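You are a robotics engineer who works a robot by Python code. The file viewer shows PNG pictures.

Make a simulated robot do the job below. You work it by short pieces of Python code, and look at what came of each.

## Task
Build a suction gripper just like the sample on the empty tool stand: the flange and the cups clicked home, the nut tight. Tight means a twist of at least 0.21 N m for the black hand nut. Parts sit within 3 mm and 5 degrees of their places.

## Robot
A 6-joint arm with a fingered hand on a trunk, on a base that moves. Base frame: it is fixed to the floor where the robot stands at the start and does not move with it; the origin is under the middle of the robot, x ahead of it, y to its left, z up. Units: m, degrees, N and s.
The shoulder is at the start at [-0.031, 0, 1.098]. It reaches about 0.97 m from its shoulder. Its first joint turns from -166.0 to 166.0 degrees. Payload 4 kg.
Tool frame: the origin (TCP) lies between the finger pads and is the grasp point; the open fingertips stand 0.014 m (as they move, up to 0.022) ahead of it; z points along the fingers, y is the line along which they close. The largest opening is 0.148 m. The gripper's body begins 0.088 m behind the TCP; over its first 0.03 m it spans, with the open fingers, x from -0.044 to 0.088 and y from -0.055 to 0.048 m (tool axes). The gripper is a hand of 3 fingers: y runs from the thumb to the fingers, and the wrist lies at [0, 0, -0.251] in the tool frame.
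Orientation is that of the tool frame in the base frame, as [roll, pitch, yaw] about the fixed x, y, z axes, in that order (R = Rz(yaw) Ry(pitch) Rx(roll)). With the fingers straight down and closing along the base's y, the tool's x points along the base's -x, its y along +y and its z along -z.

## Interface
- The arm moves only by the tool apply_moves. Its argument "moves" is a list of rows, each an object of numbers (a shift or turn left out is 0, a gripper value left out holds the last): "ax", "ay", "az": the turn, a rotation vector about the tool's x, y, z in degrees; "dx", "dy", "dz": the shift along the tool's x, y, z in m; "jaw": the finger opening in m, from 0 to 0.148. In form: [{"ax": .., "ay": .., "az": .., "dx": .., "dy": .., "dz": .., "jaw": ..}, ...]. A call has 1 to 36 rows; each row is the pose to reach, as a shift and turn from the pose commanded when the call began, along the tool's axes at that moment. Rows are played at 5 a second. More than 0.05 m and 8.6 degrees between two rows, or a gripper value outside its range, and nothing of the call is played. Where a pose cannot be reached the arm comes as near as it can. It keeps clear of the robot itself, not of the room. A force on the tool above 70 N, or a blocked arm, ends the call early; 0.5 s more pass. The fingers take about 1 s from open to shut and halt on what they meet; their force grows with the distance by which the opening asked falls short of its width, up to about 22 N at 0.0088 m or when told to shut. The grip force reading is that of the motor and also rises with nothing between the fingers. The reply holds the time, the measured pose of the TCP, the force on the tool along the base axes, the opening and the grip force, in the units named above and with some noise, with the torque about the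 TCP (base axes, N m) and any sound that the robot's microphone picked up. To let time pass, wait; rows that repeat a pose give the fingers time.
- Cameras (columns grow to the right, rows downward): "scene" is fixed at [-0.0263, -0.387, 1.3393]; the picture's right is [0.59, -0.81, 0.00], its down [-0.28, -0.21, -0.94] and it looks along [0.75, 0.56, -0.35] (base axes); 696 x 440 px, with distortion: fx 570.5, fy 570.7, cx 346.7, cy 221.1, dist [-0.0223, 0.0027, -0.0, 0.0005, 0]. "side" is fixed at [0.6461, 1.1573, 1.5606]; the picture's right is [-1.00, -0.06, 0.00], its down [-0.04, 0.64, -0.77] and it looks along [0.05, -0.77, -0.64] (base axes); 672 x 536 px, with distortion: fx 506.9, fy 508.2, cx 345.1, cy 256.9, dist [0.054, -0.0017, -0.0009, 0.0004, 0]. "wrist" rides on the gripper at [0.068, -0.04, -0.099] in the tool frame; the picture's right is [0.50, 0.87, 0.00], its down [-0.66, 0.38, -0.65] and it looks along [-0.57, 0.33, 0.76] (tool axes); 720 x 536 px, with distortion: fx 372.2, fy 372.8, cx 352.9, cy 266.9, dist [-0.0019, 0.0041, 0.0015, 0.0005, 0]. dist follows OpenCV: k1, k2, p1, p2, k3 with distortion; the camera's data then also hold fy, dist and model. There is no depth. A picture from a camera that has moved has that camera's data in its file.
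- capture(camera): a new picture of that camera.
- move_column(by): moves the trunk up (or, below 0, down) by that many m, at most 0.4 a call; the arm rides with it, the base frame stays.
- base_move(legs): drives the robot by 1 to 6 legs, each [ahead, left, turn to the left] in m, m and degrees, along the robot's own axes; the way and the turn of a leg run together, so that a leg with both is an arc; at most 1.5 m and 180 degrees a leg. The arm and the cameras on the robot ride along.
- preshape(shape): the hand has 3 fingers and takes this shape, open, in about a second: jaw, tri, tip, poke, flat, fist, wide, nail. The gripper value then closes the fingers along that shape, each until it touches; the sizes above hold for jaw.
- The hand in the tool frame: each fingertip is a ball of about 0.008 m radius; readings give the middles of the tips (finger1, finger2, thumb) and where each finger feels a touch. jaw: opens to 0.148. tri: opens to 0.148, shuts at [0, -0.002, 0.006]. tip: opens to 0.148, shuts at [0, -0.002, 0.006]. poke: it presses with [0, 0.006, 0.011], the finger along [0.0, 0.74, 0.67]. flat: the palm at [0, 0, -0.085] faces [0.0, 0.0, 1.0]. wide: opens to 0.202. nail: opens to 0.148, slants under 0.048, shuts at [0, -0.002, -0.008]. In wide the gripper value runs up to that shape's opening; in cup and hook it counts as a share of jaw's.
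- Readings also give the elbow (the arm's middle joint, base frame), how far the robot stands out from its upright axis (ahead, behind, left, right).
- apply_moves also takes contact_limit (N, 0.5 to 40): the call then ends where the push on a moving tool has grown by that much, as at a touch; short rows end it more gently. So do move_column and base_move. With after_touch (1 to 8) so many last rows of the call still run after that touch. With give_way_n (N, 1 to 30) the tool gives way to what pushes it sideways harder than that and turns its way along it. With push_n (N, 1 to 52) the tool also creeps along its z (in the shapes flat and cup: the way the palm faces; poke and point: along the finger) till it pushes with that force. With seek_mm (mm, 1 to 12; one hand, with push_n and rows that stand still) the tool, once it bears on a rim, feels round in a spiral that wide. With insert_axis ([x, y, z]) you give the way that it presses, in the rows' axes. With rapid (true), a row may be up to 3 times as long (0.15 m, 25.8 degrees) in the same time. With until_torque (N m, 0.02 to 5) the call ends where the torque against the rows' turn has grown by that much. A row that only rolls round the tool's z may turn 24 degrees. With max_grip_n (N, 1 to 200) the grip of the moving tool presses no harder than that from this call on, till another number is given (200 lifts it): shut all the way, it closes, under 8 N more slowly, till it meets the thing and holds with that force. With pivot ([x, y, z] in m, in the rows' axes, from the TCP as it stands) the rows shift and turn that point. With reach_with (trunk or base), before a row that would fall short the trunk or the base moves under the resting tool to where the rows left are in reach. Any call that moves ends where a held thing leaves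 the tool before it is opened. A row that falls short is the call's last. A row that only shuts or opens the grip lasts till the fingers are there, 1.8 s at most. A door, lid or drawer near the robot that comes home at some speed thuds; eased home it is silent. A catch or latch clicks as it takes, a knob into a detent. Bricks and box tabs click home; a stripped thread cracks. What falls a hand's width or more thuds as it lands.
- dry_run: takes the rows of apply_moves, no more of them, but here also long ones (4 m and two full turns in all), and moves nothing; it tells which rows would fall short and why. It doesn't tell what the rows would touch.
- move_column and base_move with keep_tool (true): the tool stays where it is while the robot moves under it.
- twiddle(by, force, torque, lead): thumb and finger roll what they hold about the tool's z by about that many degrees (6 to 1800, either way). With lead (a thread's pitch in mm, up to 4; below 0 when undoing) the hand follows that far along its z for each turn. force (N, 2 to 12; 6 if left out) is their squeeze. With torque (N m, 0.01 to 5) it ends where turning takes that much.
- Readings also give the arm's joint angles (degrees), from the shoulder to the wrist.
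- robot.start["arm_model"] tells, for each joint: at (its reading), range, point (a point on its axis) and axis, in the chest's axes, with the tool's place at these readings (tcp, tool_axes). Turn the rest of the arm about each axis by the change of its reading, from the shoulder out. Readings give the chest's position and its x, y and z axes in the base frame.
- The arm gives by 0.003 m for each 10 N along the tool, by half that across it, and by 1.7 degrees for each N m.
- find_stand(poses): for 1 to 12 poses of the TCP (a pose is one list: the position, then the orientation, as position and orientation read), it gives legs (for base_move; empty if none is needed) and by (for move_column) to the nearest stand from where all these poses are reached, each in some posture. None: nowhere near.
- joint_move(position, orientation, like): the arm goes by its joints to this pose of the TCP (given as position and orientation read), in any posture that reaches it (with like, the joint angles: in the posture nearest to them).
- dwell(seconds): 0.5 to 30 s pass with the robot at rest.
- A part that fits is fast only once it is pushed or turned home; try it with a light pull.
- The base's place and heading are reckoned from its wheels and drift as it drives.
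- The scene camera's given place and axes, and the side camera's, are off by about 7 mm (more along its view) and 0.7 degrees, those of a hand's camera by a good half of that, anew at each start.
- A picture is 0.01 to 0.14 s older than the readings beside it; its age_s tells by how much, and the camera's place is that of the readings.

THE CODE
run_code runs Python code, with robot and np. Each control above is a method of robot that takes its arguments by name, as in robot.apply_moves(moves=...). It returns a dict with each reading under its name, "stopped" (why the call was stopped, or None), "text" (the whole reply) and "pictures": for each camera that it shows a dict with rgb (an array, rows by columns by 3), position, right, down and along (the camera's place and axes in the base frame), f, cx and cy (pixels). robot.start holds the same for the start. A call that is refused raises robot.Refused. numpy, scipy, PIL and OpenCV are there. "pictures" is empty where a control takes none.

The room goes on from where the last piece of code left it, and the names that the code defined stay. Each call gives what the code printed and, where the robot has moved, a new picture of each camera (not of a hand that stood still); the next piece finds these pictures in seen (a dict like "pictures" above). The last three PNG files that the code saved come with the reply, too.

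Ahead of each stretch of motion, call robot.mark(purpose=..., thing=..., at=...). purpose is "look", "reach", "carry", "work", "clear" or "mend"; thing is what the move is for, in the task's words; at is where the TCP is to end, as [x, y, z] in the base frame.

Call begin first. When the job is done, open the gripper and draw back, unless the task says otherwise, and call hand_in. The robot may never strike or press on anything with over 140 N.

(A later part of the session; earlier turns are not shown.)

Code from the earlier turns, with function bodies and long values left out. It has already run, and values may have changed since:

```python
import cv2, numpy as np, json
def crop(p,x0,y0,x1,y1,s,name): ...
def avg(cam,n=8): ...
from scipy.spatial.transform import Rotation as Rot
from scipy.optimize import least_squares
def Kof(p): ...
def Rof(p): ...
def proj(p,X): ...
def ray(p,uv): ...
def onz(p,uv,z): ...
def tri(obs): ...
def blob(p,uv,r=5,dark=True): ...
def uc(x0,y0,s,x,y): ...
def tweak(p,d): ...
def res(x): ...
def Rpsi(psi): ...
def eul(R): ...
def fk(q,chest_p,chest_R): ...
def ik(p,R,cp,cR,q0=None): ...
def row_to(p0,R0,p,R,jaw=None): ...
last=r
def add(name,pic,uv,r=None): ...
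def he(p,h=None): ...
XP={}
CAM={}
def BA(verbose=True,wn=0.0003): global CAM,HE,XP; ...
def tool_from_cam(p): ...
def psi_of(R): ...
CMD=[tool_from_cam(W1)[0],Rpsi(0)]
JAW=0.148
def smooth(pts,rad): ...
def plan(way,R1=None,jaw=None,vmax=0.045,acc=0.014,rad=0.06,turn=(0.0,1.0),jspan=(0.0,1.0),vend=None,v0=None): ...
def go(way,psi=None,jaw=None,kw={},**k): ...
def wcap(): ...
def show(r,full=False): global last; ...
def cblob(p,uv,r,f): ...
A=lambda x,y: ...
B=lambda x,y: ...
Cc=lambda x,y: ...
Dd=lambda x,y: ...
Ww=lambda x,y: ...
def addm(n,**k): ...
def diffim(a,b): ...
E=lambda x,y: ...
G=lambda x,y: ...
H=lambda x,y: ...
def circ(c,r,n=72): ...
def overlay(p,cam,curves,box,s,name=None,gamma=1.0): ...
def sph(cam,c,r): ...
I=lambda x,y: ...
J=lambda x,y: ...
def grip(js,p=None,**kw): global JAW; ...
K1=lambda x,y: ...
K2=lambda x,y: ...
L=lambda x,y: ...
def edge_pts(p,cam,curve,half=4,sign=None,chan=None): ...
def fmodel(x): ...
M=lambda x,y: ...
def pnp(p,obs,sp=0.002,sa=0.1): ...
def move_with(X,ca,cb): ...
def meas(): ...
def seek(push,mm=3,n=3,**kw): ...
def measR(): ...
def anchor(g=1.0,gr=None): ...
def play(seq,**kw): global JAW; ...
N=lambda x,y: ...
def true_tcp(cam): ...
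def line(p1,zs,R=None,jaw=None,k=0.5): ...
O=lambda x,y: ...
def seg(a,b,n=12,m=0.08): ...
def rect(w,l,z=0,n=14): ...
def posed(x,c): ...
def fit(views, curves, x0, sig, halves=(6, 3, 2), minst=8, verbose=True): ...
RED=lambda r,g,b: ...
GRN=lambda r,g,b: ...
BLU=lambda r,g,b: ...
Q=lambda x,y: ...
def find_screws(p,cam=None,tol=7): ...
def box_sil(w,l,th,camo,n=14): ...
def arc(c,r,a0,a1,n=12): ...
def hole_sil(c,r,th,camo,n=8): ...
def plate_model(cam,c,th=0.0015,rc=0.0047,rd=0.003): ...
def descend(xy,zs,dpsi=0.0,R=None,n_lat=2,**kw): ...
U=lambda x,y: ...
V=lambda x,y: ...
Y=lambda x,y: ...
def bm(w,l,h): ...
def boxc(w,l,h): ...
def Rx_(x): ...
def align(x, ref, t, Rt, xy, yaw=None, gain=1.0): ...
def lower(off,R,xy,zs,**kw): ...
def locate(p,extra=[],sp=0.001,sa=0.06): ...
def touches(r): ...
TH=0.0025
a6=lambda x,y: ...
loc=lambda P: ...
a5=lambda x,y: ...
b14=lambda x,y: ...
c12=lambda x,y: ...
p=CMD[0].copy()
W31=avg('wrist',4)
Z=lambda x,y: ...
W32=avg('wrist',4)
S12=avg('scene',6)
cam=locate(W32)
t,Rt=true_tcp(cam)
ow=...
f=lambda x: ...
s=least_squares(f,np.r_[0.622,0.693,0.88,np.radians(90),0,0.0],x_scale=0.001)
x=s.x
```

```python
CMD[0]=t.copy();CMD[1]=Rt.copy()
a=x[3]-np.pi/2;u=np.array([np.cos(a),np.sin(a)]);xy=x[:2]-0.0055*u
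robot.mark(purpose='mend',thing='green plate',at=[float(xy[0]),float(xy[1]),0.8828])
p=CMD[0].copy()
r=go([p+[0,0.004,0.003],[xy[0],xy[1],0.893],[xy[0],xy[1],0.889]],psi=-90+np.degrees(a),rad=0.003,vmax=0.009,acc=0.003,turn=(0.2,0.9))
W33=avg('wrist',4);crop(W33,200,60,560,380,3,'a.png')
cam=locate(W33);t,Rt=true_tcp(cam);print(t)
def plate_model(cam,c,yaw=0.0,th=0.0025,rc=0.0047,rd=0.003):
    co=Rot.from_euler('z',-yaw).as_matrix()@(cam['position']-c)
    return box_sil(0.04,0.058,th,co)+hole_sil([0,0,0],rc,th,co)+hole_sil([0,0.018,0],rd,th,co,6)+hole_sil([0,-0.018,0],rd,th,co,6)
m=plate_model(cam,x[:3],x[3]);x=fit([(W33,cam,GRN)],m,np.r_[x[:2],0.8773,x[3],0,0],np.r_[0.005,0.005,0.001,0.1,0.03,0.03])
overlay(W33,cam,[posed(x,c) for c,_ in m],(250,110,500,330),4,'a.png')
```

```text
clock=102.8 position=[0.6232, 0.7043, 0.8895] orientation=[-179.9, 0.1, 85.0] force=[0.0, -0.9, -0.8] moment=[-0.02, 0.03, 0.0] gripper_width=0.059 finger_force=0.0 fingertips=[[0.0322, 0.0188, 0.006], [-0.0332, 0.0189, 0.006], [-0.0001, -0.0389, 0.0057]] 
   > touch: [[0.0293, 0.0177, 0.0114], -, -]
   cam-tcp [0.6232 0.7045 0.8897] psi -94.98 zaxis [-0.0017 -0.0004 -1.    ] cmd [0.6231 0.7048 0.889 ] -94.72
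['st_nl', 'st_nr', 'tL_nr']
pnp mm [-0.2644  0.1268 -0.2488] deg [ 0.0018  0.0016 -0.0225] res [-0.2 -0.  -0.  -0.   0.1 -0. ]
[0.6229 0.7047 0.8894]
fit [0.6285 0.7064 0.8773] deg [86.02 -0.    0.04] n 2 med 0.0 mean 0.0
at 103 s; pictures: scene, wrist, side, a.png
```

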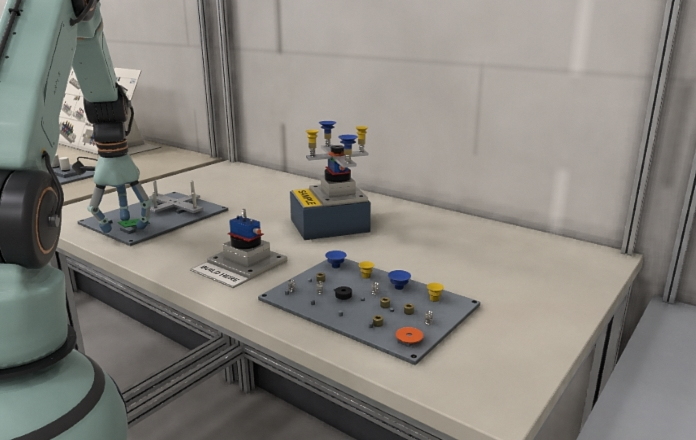

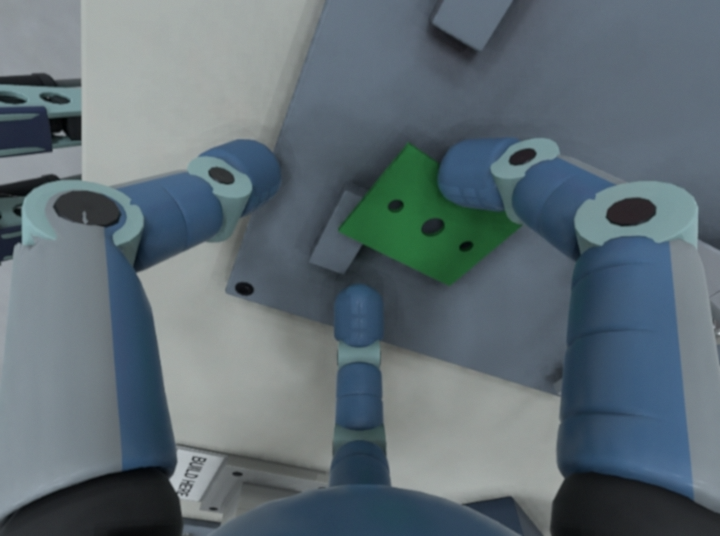

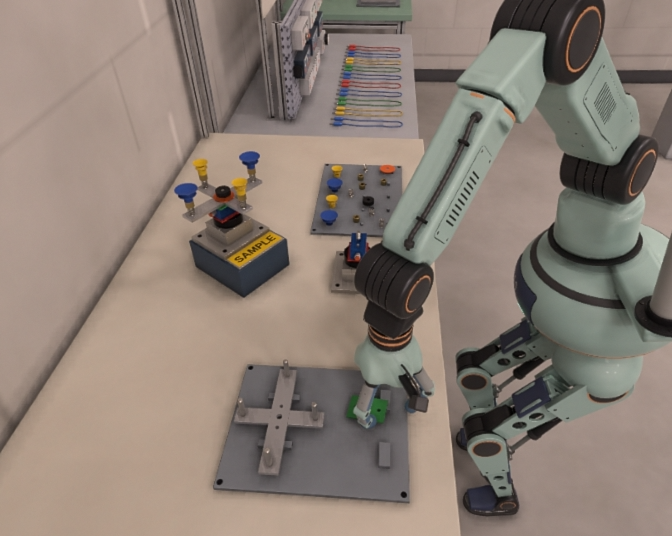

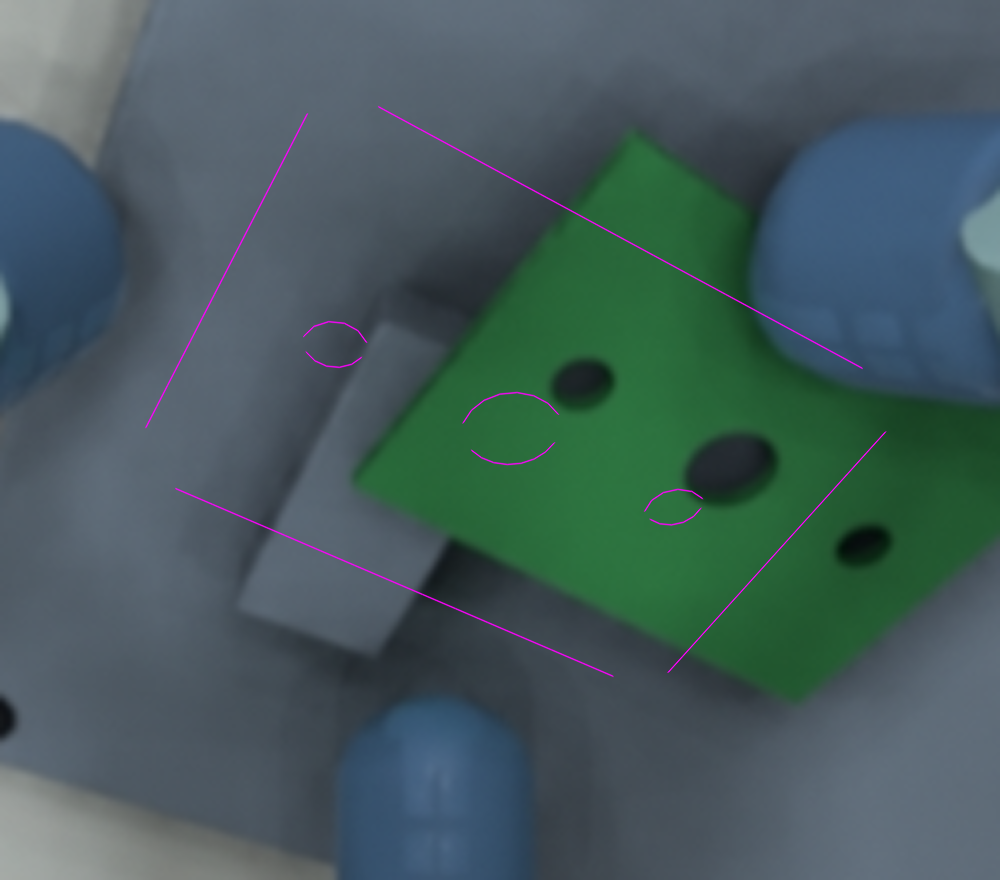

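```python
Z4=lambda x,y:uc(250,110,4,x,y)
ow=[([0.02,0.029,0],Z4(635,132)),([-0.02,0.029,0],Z4(354,486)),([-0.02,-0.029,0],Z4(797,705)),([0,0,0],Z4(731,468)),([0,0.018,0],Z4(582,384)),([0,-0.018,0],Z4(863,546))]
f=lambda x:(proj(cam,posed(x,np.array([a for a,_ in ow])))-[b for _,b in ow]).ravel()
s=least_squares(f,np.r_[0.65,0.71,0.878,np.radians(80),0,0.0],x_scale=0.001);x=s.x;print(x[:3],np.degrees(x[3:]),np.round(s.fun,1))
Ro=Rx_(x);print(posed(x,boxc(0.04,0.058,TH)[1]));print('touch',loc([t+Rt@a for a in touches(last)]),'tips',loc([t+Rt@np.array(a) for a in last['fingertips']]))
S12=avg('scene',10);D12=avg('side',8);crop(S12,100,195,160,245,18,'c.png');crop(D12,340,380,400,440,16,'b.png');crop(W33,400,120,560,240,8,'a.png')
```

```text
[0.6492 0.7109 0.8753] [80.0842 -0.3352  5.5959] [ 0.2  0.4 -0.3  0.   0.3  0.4 -0.1 -0.   0.1 -0.5 -0.1 -0.4]
[[0.6808 0.7256 0.8696]
 [0.6239 0.7356 0.8752]
 [0.6171 0.6962 0.8761]
 [0.674  0.6862 0.8706]
 [0.6808 0.7256 0.8696]]
touch [[20.   9.9  2.1]] tips [[ 22.9   9.6   7.6]
 [-42.2   3.8   6.7]
 [-14.2  64.1   2. ]]
at 103 s; pictures: c.png, b.png, a.png
```

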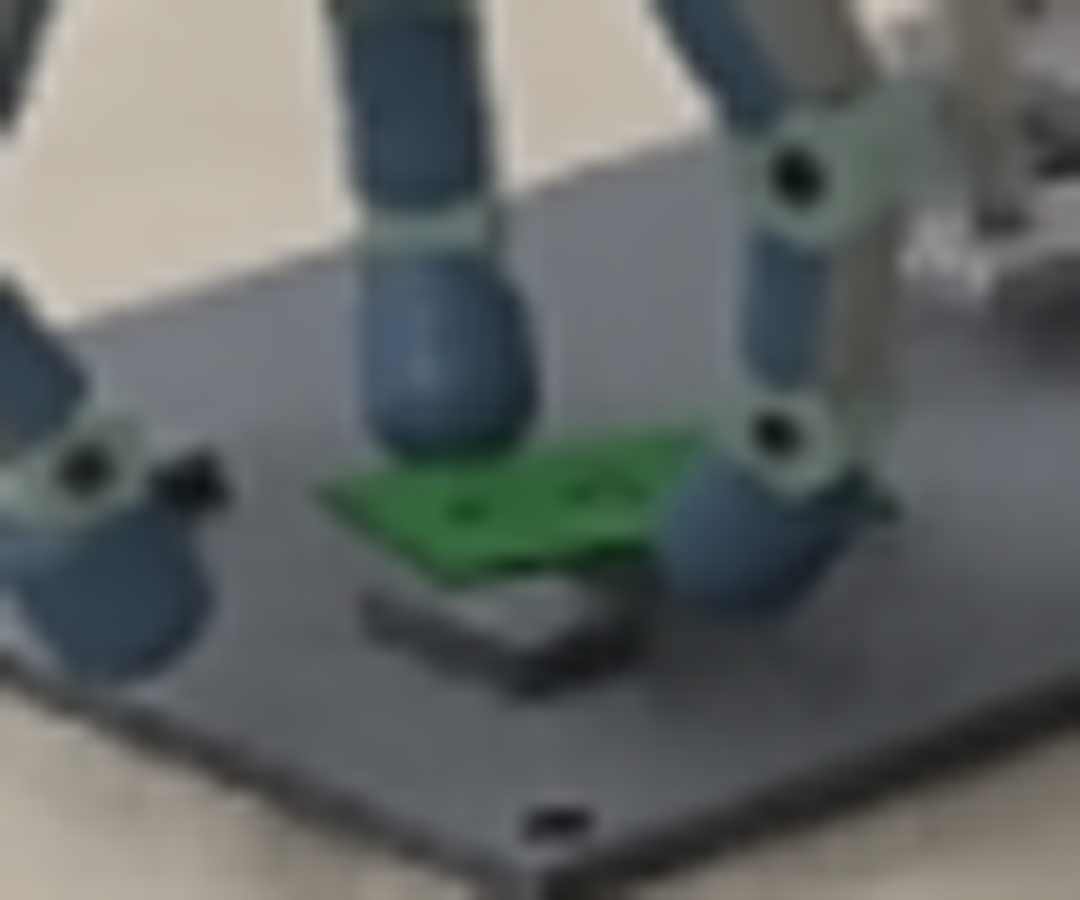

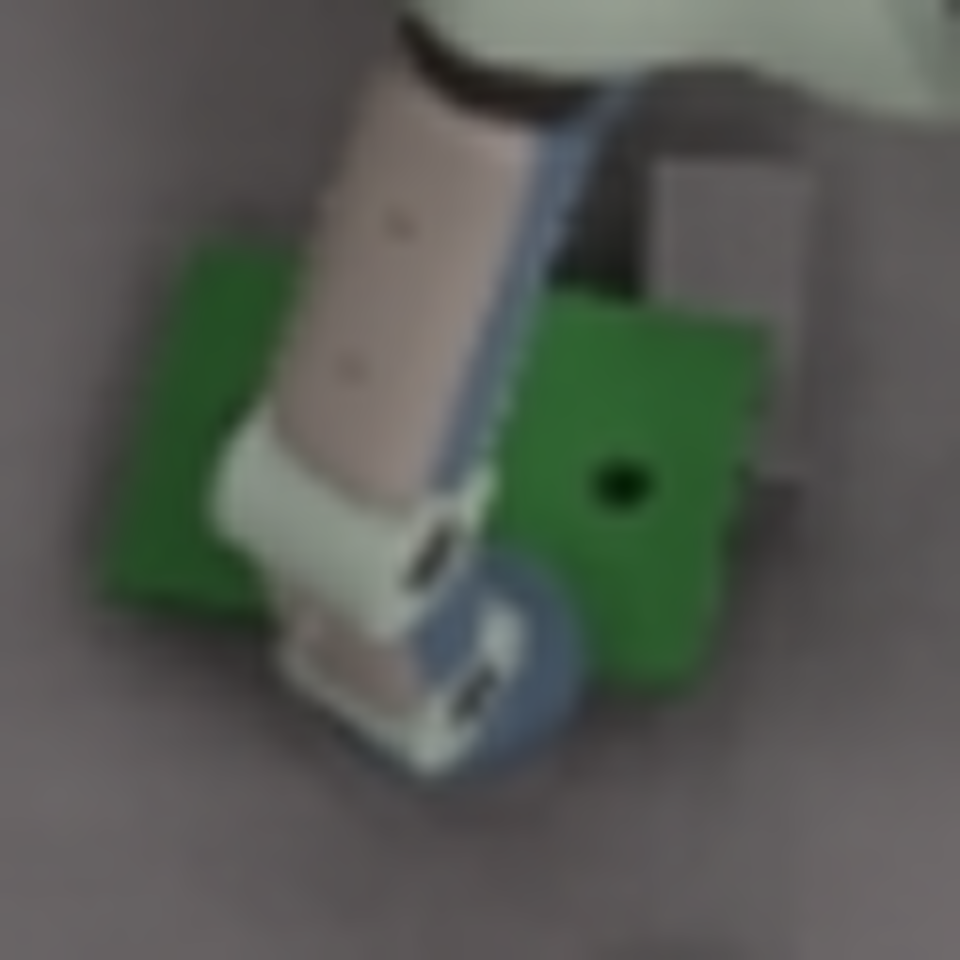

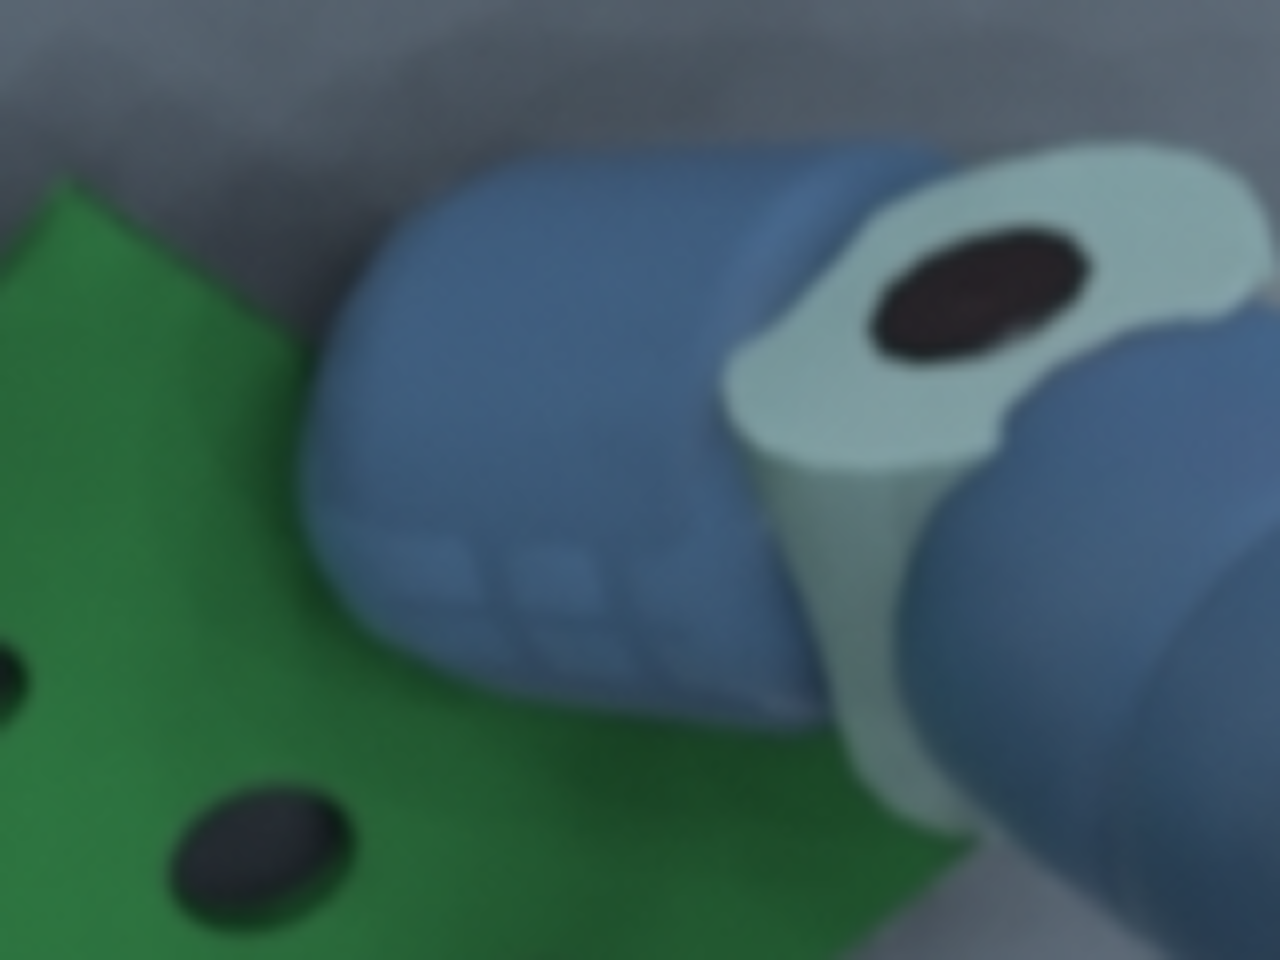

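```python
CMD[0]=t.copy();CMD[1]=Rt.copy()
dps=4.0;dR=Rot.from_euler('z',dps,degrees=True).as_matrix();xy=np.array([0.6215,0.6967])+(dR@(t-x[:3]))[:2];print(xy)
robot.mark(purpose='mend',thing='green plate',at=[float(xy[0]),float(xy[1]),0.883])
r=go([[t[0],t[1],0.896],[xy[0],xy[1],0.896],[xy[0],xy[1],0.890]],psi=psi_of(Rt)+dps,rad=0.004,vmax=0.009,acc=0.003,turn=(0.2,0.85))
def gfit(p,cam,x0,pts):
    mp=[[0.02,0.029,0],[-0.02,0.029,0],[-0.02,-0.029,0],[0,0,0],[0,0.018,0],[0,-0.018,0]]
    s=least_squares(lambda x:(proj(cam,posed(x,np.array(mp)))-pts).ravel(),x0,x_scale=0.001);print(s.x[:3],np.degrees(s.x[3:]),np.round(s.fun,1));return s.x
W34=avg('wrist',4);crop(W34,200,60,560,380,3,'a.png');S12=avg('scene',10);crop(S12,100,195,160,245,18,'c.png')
```

```text
[0.5957 0.6887]
clock=104.7 position=[0.5946, 0.69, 0.8914] orientation=[179.9, 0.0, 88.8] force=[1.0, -0.1, 0.6] moment=[-0.01, 0.0, -0.02] gripper_width=0.0587 finger_force=0.1 fingertips=[[0.0326, 0.0187, 0.0057], [-0.0332, 0.0189, 0.006], [-0.0001, -0.0389, 0.0057]] 
   > touch: [[0.0313, 0.0191, 0.0128], -, -]
   cam-tcp [0.5961 0.6897 0.8894] psi -91.24 zaxis [ 0.0037  0.0025 -1.    ] cmd [0.5957 0.6887 0.89  ] -90.99
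at 105 s; pictures: scene, wrist, side, a.png, c.png
```

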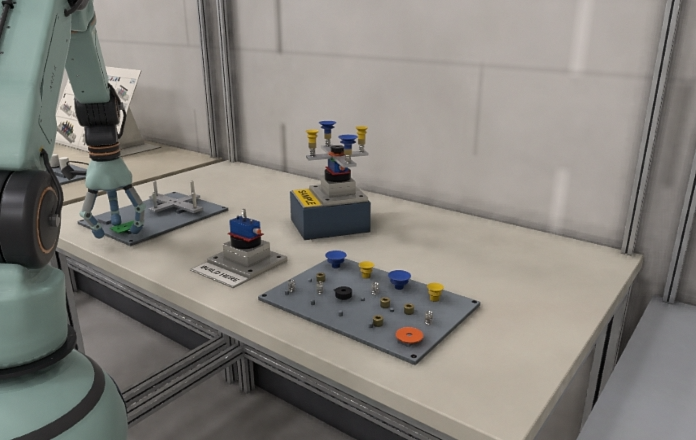

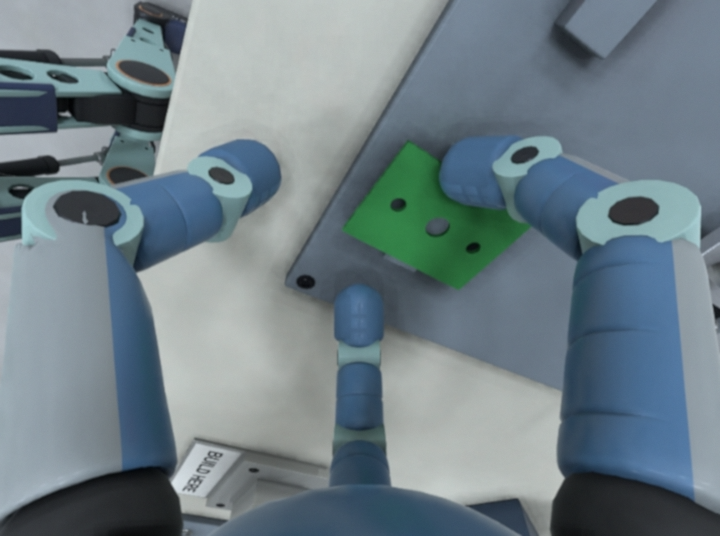

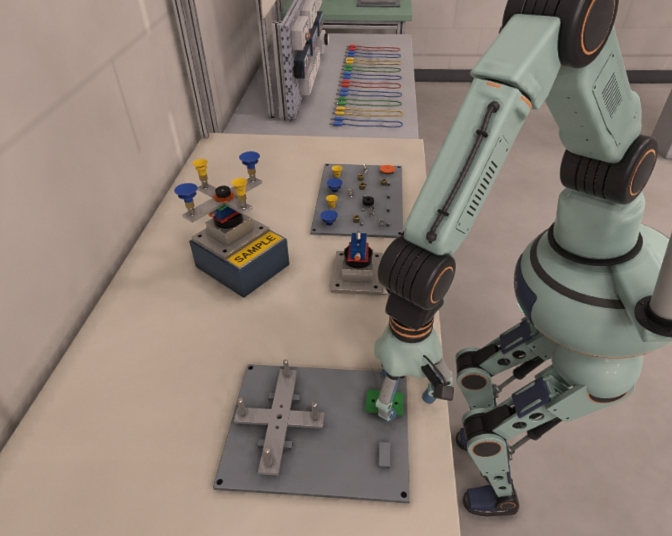

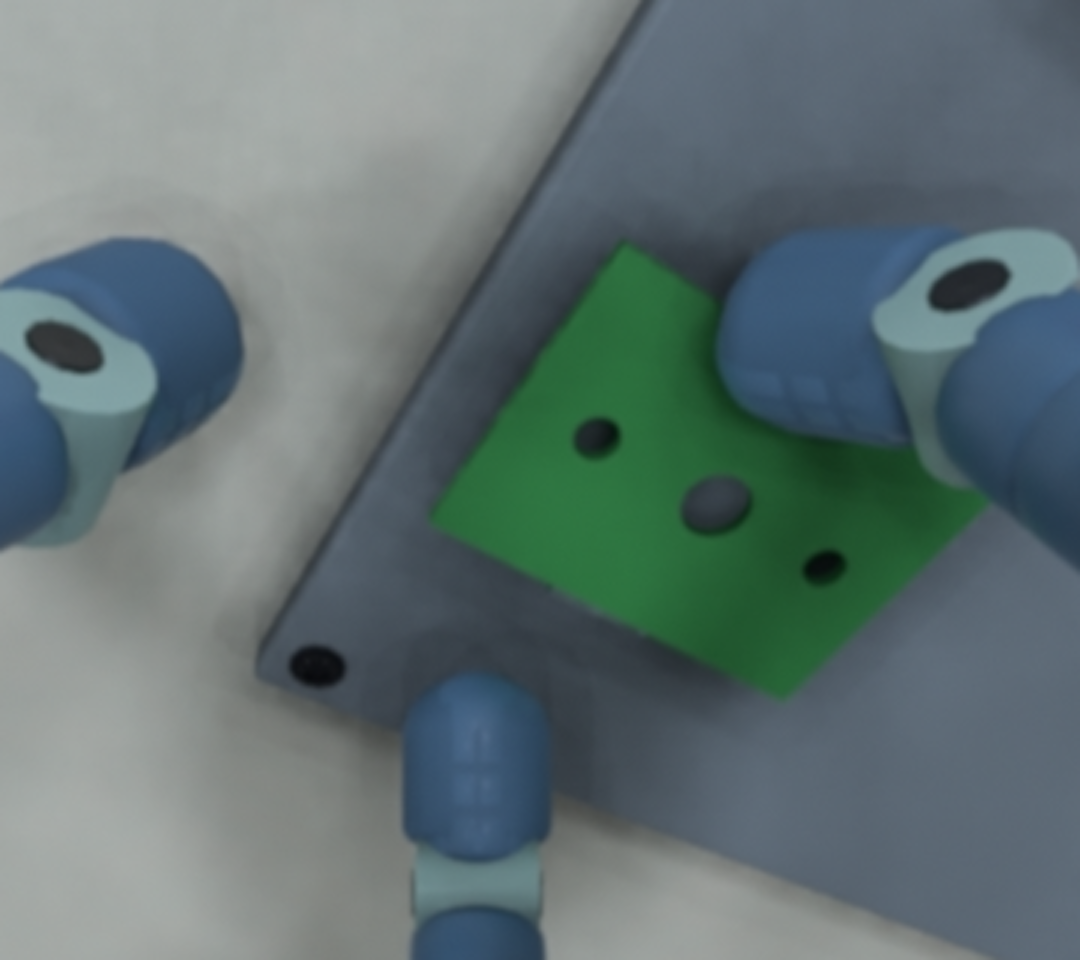

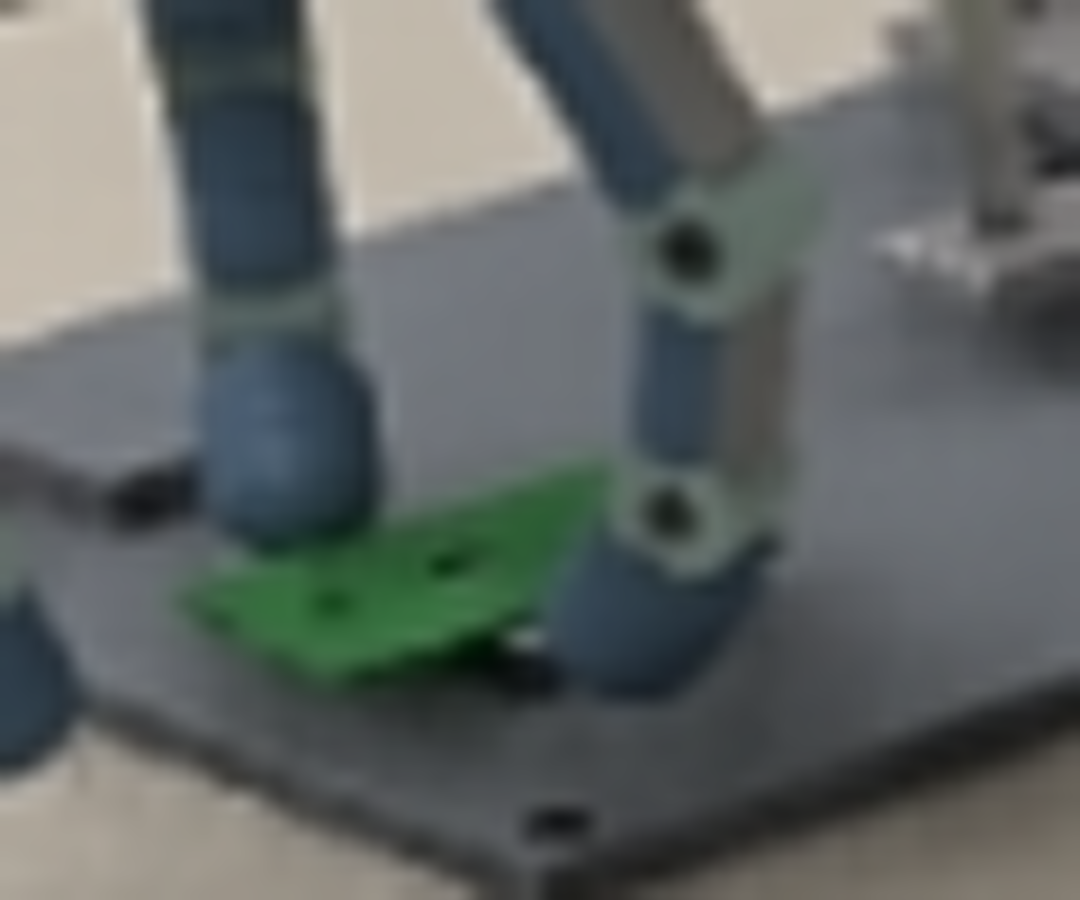

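```python
import inspect
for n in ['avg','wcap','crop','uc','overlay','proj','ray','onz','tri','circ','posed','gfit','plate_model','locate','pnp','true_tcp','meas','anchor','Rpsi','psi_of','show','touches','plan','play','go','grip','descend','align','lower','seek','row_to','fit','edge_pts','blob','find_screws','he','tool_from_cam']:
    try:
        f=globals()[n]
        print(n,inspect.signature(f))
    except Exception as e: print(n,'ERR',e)
print(CMD,JAW)
print(XP.keys())
p=wcap()
print(type(p))
```

```text
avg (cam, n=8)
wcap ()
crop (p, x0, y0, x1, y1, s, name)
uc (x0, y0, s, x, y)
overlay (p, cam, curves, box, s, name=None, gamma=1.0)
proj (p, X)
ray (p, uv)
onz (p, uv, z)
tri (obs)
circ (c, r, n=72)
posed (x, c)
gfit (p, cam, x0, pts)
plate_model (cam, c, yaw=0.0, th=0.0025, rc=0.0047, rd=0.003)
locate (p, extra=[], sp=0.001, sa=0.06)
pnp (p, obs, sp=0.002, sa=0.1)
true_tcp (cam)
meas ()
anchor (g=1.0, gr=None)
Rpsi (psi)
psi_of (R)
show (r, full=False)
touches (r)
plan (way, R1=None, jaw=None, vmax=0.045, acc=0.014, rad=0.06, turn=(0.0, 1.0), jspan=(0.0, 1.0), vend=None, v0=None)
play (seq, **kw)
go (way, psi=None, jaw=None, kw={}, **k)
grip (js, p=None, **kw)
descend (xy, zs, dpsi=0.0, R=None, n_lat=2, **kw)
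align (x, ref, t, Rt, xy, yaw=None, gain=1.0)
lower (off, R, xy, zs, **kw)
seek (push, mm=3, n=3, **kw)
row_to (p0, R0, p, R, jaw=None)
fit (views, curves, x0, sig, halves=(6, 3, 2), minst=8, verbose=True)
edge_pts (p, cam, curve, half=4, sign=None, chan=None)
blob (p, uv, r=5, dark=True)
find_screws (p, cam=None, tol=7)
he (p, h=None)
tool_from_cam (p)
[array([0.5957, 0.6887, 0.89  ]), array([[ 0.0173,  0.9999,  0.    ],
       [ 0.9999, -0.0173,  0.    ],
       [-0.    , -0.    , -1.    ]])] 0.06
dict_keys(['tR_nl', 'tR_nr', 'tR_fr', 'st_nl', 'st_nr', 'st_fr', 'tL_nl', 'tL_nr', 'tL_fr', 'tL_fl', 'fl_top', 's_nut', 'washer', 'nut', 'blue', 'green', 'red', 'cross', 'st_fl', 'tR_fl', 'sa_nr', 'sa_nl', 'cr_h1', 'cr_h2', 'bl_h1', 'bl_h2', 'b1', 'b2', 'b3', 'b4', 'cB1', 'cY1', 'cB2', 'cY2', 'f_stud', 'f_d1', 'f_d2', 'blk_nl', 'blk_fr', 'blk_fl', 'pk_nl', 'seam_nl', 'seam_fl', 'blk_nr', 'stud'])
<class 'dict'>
at 105 s; pictures: none, as the robot has not moved
```

```python
W35=wcap()
print(W35.keys())
crop(W35,200,60,560,400,3,'w35.png')
S=avg('side',6); 
c=proj(CAM['side'],np.array([[0.6215,0.697,0.877]]))
print(c)
u,v=np.array(c).ravel()[:2]
crop(S,int(u)-70,int(v)-60,int(u)+70,int(v)+50,7,'s35.png')
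C=avg('scene',6)
crop(C,0,0,696,440,2,'c35.png')
import dis
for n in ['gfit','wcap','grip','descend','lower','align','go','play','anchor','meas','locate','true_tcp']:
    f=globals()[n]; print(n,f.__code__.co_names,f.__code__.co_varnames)
```

```text
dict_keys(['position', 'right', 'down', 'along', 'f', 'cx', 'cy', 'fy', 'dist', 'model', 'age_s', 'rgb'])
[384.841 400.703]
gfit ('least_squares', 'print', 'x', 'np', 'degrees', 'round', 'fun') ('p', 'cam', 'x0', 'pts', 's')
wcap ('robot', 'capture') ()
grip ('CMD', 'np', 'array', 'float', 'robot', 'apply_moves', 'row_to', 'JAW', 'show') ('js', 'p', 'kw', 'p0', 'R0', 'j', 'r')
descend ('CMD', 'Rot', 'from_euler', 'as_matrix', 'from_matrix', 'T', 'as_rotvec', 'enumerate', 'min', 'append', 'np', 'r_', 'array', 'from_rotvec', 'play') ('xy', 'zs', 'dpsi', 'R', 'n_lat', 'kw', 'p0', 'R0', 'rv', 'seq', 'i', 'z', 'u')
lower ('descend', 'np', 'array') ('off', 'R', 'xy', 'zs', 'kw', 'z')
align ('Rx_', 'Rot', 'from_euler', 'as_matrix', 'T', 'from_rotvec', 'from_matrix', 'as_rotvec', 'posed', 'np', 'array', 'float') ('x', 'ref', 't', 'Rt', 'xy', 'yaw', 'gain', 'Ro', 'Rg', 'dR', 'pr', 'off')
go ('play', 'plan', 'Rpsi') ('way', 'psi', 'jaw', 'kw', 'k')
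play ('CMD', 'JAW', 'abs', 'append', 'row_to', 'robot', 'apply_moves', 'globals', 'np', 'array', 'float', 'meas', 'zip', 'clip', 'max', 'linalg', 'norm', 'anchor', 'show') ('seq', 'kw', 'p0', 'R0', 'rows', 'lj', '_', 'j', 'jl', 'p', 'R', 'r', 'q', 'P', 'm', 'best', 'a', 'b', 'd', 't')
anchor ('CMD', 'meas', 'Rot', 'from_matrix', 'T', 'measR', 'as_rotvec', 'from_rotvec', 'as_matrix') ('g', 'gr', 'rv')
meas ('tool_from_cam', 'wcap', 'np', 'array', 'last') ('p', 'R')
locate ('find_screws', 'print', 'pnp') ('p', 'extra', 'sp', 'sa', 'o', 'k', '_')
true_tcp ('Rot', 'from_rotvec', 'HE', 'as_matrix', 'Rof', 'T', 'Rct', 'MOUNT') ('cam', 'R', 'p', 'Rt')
at 105 s; pictures: w35.png, s35.png, c35.png
```

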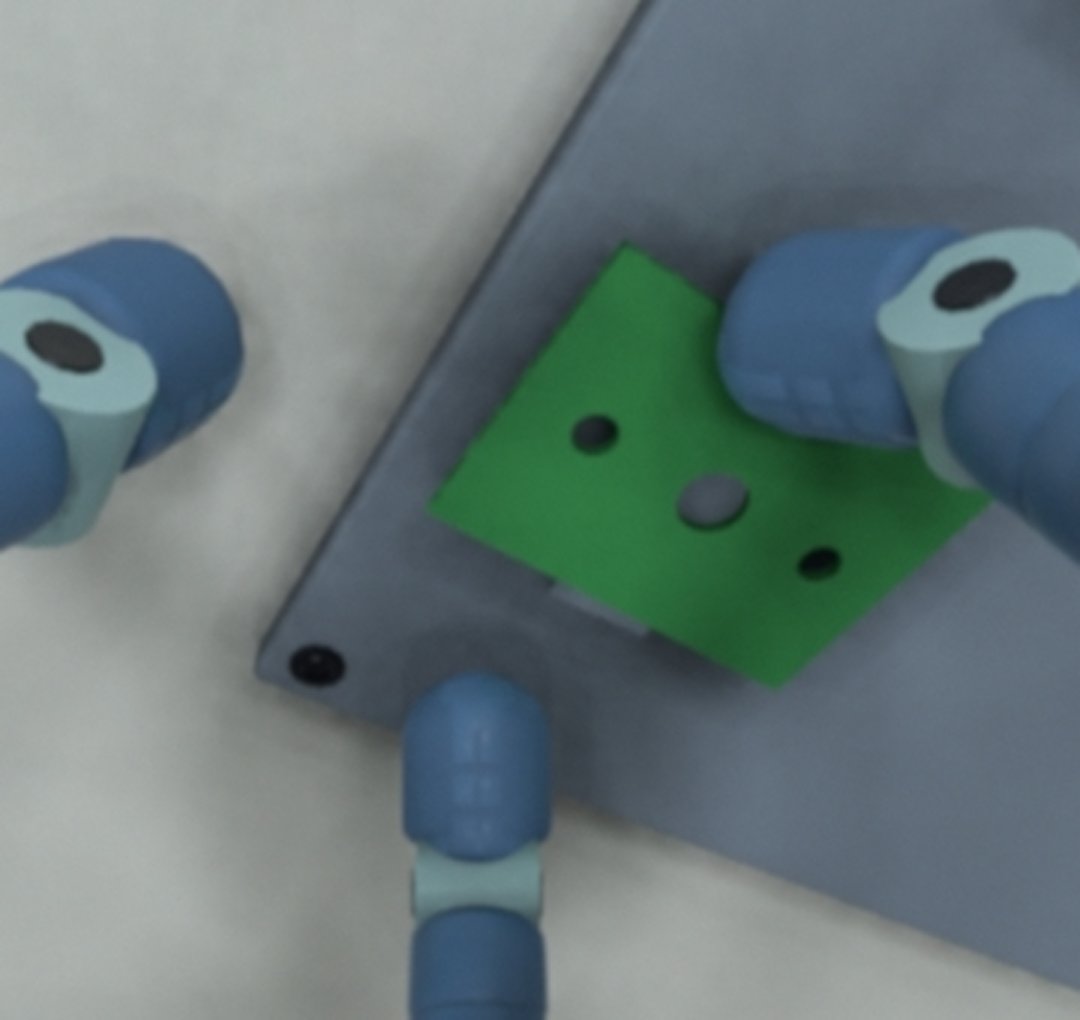

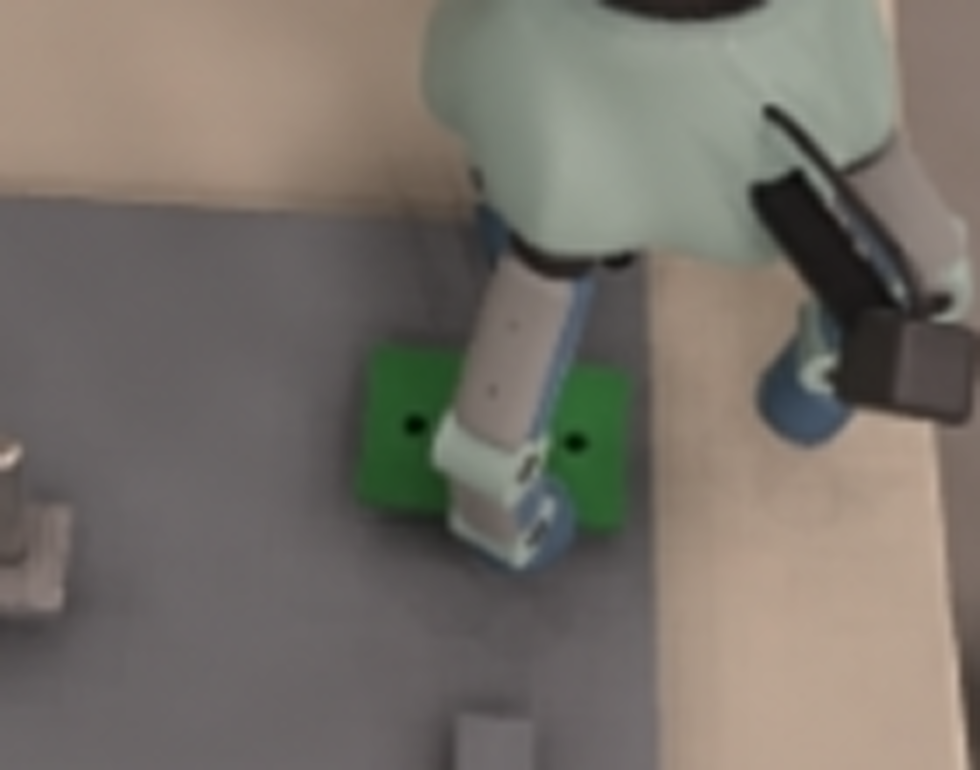

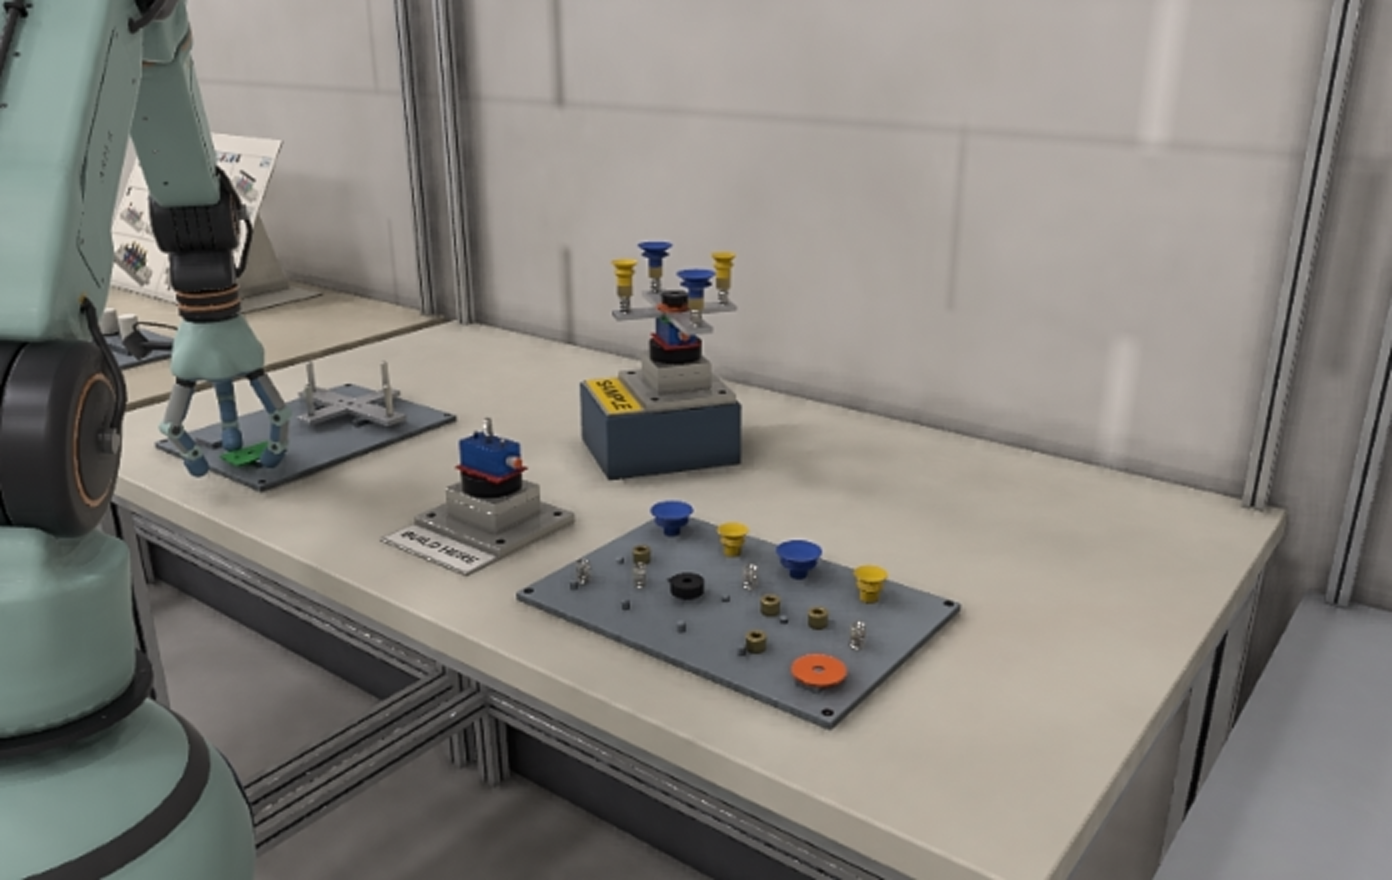

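```python
from scipy.optimize import least_squares
W35=avg('wrist',6)
cam=locate(W35)
print(cam.keys() if isinstance(cam,dict) else type(cam))
t,Rt=true_tcp(cam); print(t,psi_of(Rt), meas())
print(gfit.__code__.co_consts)
import dis
for c in gfit.__code__.co_consts:
    if hasattr(c,'co_code'): dis.dis(c)
```

```text
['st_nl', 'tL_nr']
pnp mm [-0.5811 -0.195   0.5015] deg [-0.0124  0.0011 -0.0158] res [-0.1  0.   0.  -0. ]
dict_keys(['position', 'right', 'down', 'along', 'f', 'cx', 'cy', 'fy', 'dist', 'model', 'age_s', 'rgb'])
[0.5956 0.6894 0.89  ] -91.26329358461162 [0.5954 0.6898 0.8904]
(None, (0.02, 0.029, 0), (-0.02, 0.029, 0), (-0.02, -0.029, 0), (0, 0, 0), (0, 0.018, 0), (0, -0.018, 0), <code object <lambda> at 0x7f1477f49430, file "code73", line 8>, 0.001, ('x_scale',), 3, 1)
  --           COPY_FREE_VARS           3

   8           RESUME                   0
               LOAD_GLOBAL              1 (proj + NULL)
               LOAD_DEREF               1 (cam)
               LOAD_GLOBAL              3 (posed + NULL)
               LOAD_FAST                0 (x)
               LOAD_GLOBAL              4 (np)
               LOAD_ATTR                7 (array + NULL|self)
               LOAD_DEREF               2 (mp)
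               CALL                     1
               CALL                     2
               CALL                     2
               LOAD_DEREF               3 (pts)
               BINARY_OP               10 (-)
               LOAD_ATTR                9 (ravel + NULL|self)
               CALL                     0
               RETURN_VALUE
at 105 s; pictures: none, as the robot has not moved
```

```python
Z=lambda x,y: uc(200,60,3,x,y)
pts=np.array([Z(627,241),Z(428,510),Z(777,689),Z(713,501),Z(595,434),Z(819,563)])
xg=gfit(W35,cam,np.array([0.6215,0.697,0.877,np.radians(85),0,0]),pts)
print(xg)
r=robot.dwell(seconds=0.5) if False else None
print(last['text'][:1500])
```

```text
[0.6225 0.6988 0.8771] [86.229  -0.5168  0.0327] [-0.1  0.5 -0.3  0.1 -0.2  0.3 -0.  -0.2  0.3 -0.5  0.3 -0.2]
[ 0.6225  0.6988  0.8771  1.505  -0.009   0.0006]
clock: 104.7
position: [0.5946, 0.69, 0.8914]
orientation: [179.9, 0.0, 88.8]
force: [1.0, -0.1, 0.6]
moment: [-0.01, 0.0, -0.02]
gripper_width: 0.0587
finger_force: 0.1
shape: jaw
fingertips: [[0.0326, 0.0187, 0.0057], [-0.0332, 0.0189, 0.006], [-0.0001, -0.0389, 0.0057]]
touch: [[0.0313, 0.0191, 0.0128], -, -]
joint angles: [-46.2, 29.5, 0.0, 104.0, -9.9, 40.7, 54.6]
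elbow: [0.4424, 0.4884, 1.3787]
joints allow a turn about the tool's z of: [110.0, -220.0]
trunk travel left (down, up): [-0.25, 0.067]
robot x, y, heading: [0.2729, 0.336, 0.1]
stands out: [0.381, 0.293, 0.452, 0.26]
chest position: [0.2124, 0.3312, 1.1036]
chest axes: [[0.988, -0.0003, -0.1542], [0.0003, 1.0, -0.0001], [0.1542, 0.0, 0.988]]
at 105 s; pictures: none, as the robot has not moved
```

```python
robot.mark(purpose='mend',thing='green plate',at=[0.5957,0.6887,0.890])
r=robot.dwell(seconds=0.5)
print(r['text'][:700])
```

```text
clock: 105.5
position: [0.5947, 0.69, 0.8914]
orientation: [179.9, 0.0, 88.8]
force: [-0.3, 0.7, 0.8]
mean force: [0.09, 0.09, 0.22]
moment: [-0.02, -0.02, 0.04]
gripper_width: 0.059
finger_force: 0.0
shape: jaw
fingertips: [[0.0322, 0.0188, 0.0056], [-0.0332, 0.0189, 0.006], [-0.0001, -0.0389, 0.0057]]
touch: [[0.0296, 0.0182, 0.0132], -, -]
joint angles: [-46.2, 29.5, 0.0, 104.0, -9.9, 40.7, 54.6]
elbow: [0.4424, 0.4884, 1.3787]
trunk travel left (down, up): [-0.25, 0.067]
robot x, y, heading: [0.2729, 0.336, 0.1]
stands out: [0.381, 0.293, 0.452, 0.26]
chest position: [0.2123, 0.3311, 1.1036]
chest axes: [[0.988, -0.0003, -0.1542], [0.0003, 1.0, 0.0], [0.1542, 0.0, 0.988]]
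at 106 s; pictures: scene, wrist, side
```

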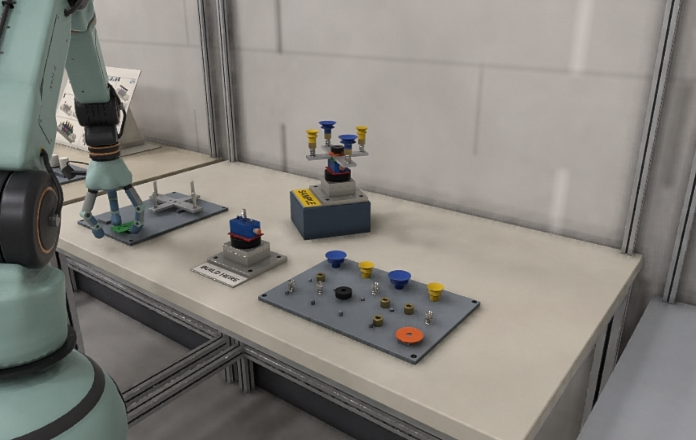

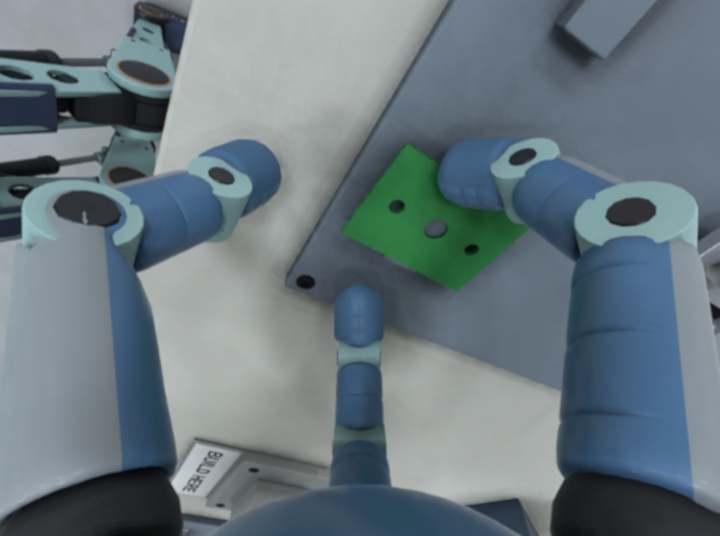

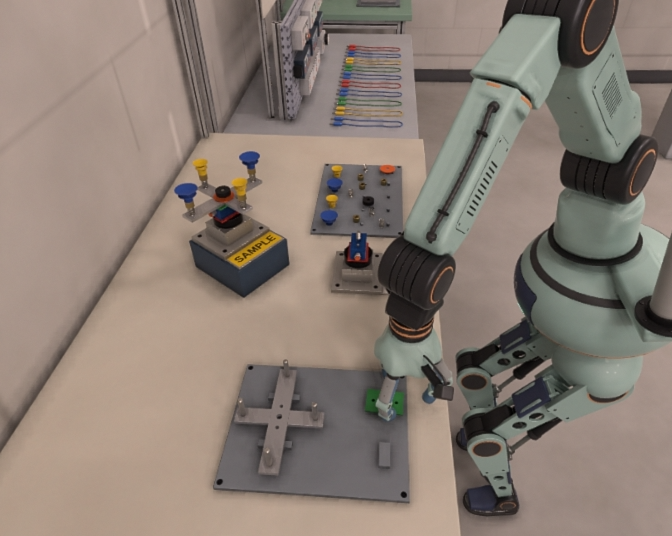

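```python
W36=avg('wrist',6); cam=locate(W36); t,Rt=true_tcp(cam); print(t)
crop(W36,200,60,560,400,3,'w36.png')
overlay(W36,cam,[posed(xg,c) for c in [np.array([[.02,.029,0],[-.02,.029,0],[-.02,-.029,0],[.02,-.029,0],[.02,.029,0]]),circ([0,0,0],.0047),circ([0,.018,0],.003),circ([0,-.018,0],.003)]],(300,110,560,330),4,'o36.png')
```

```text
['st_nl', 'tL_nr']
pnp mm [-0.5545 -0.1189  0.5077] deg [-0.0129  0.0006 -0.0195] res [-0.2  0.1  0.  -0. ]
[0.5956 0.6895 0.89  ]
at 106 s; pictures: w36.png, o36.png
```

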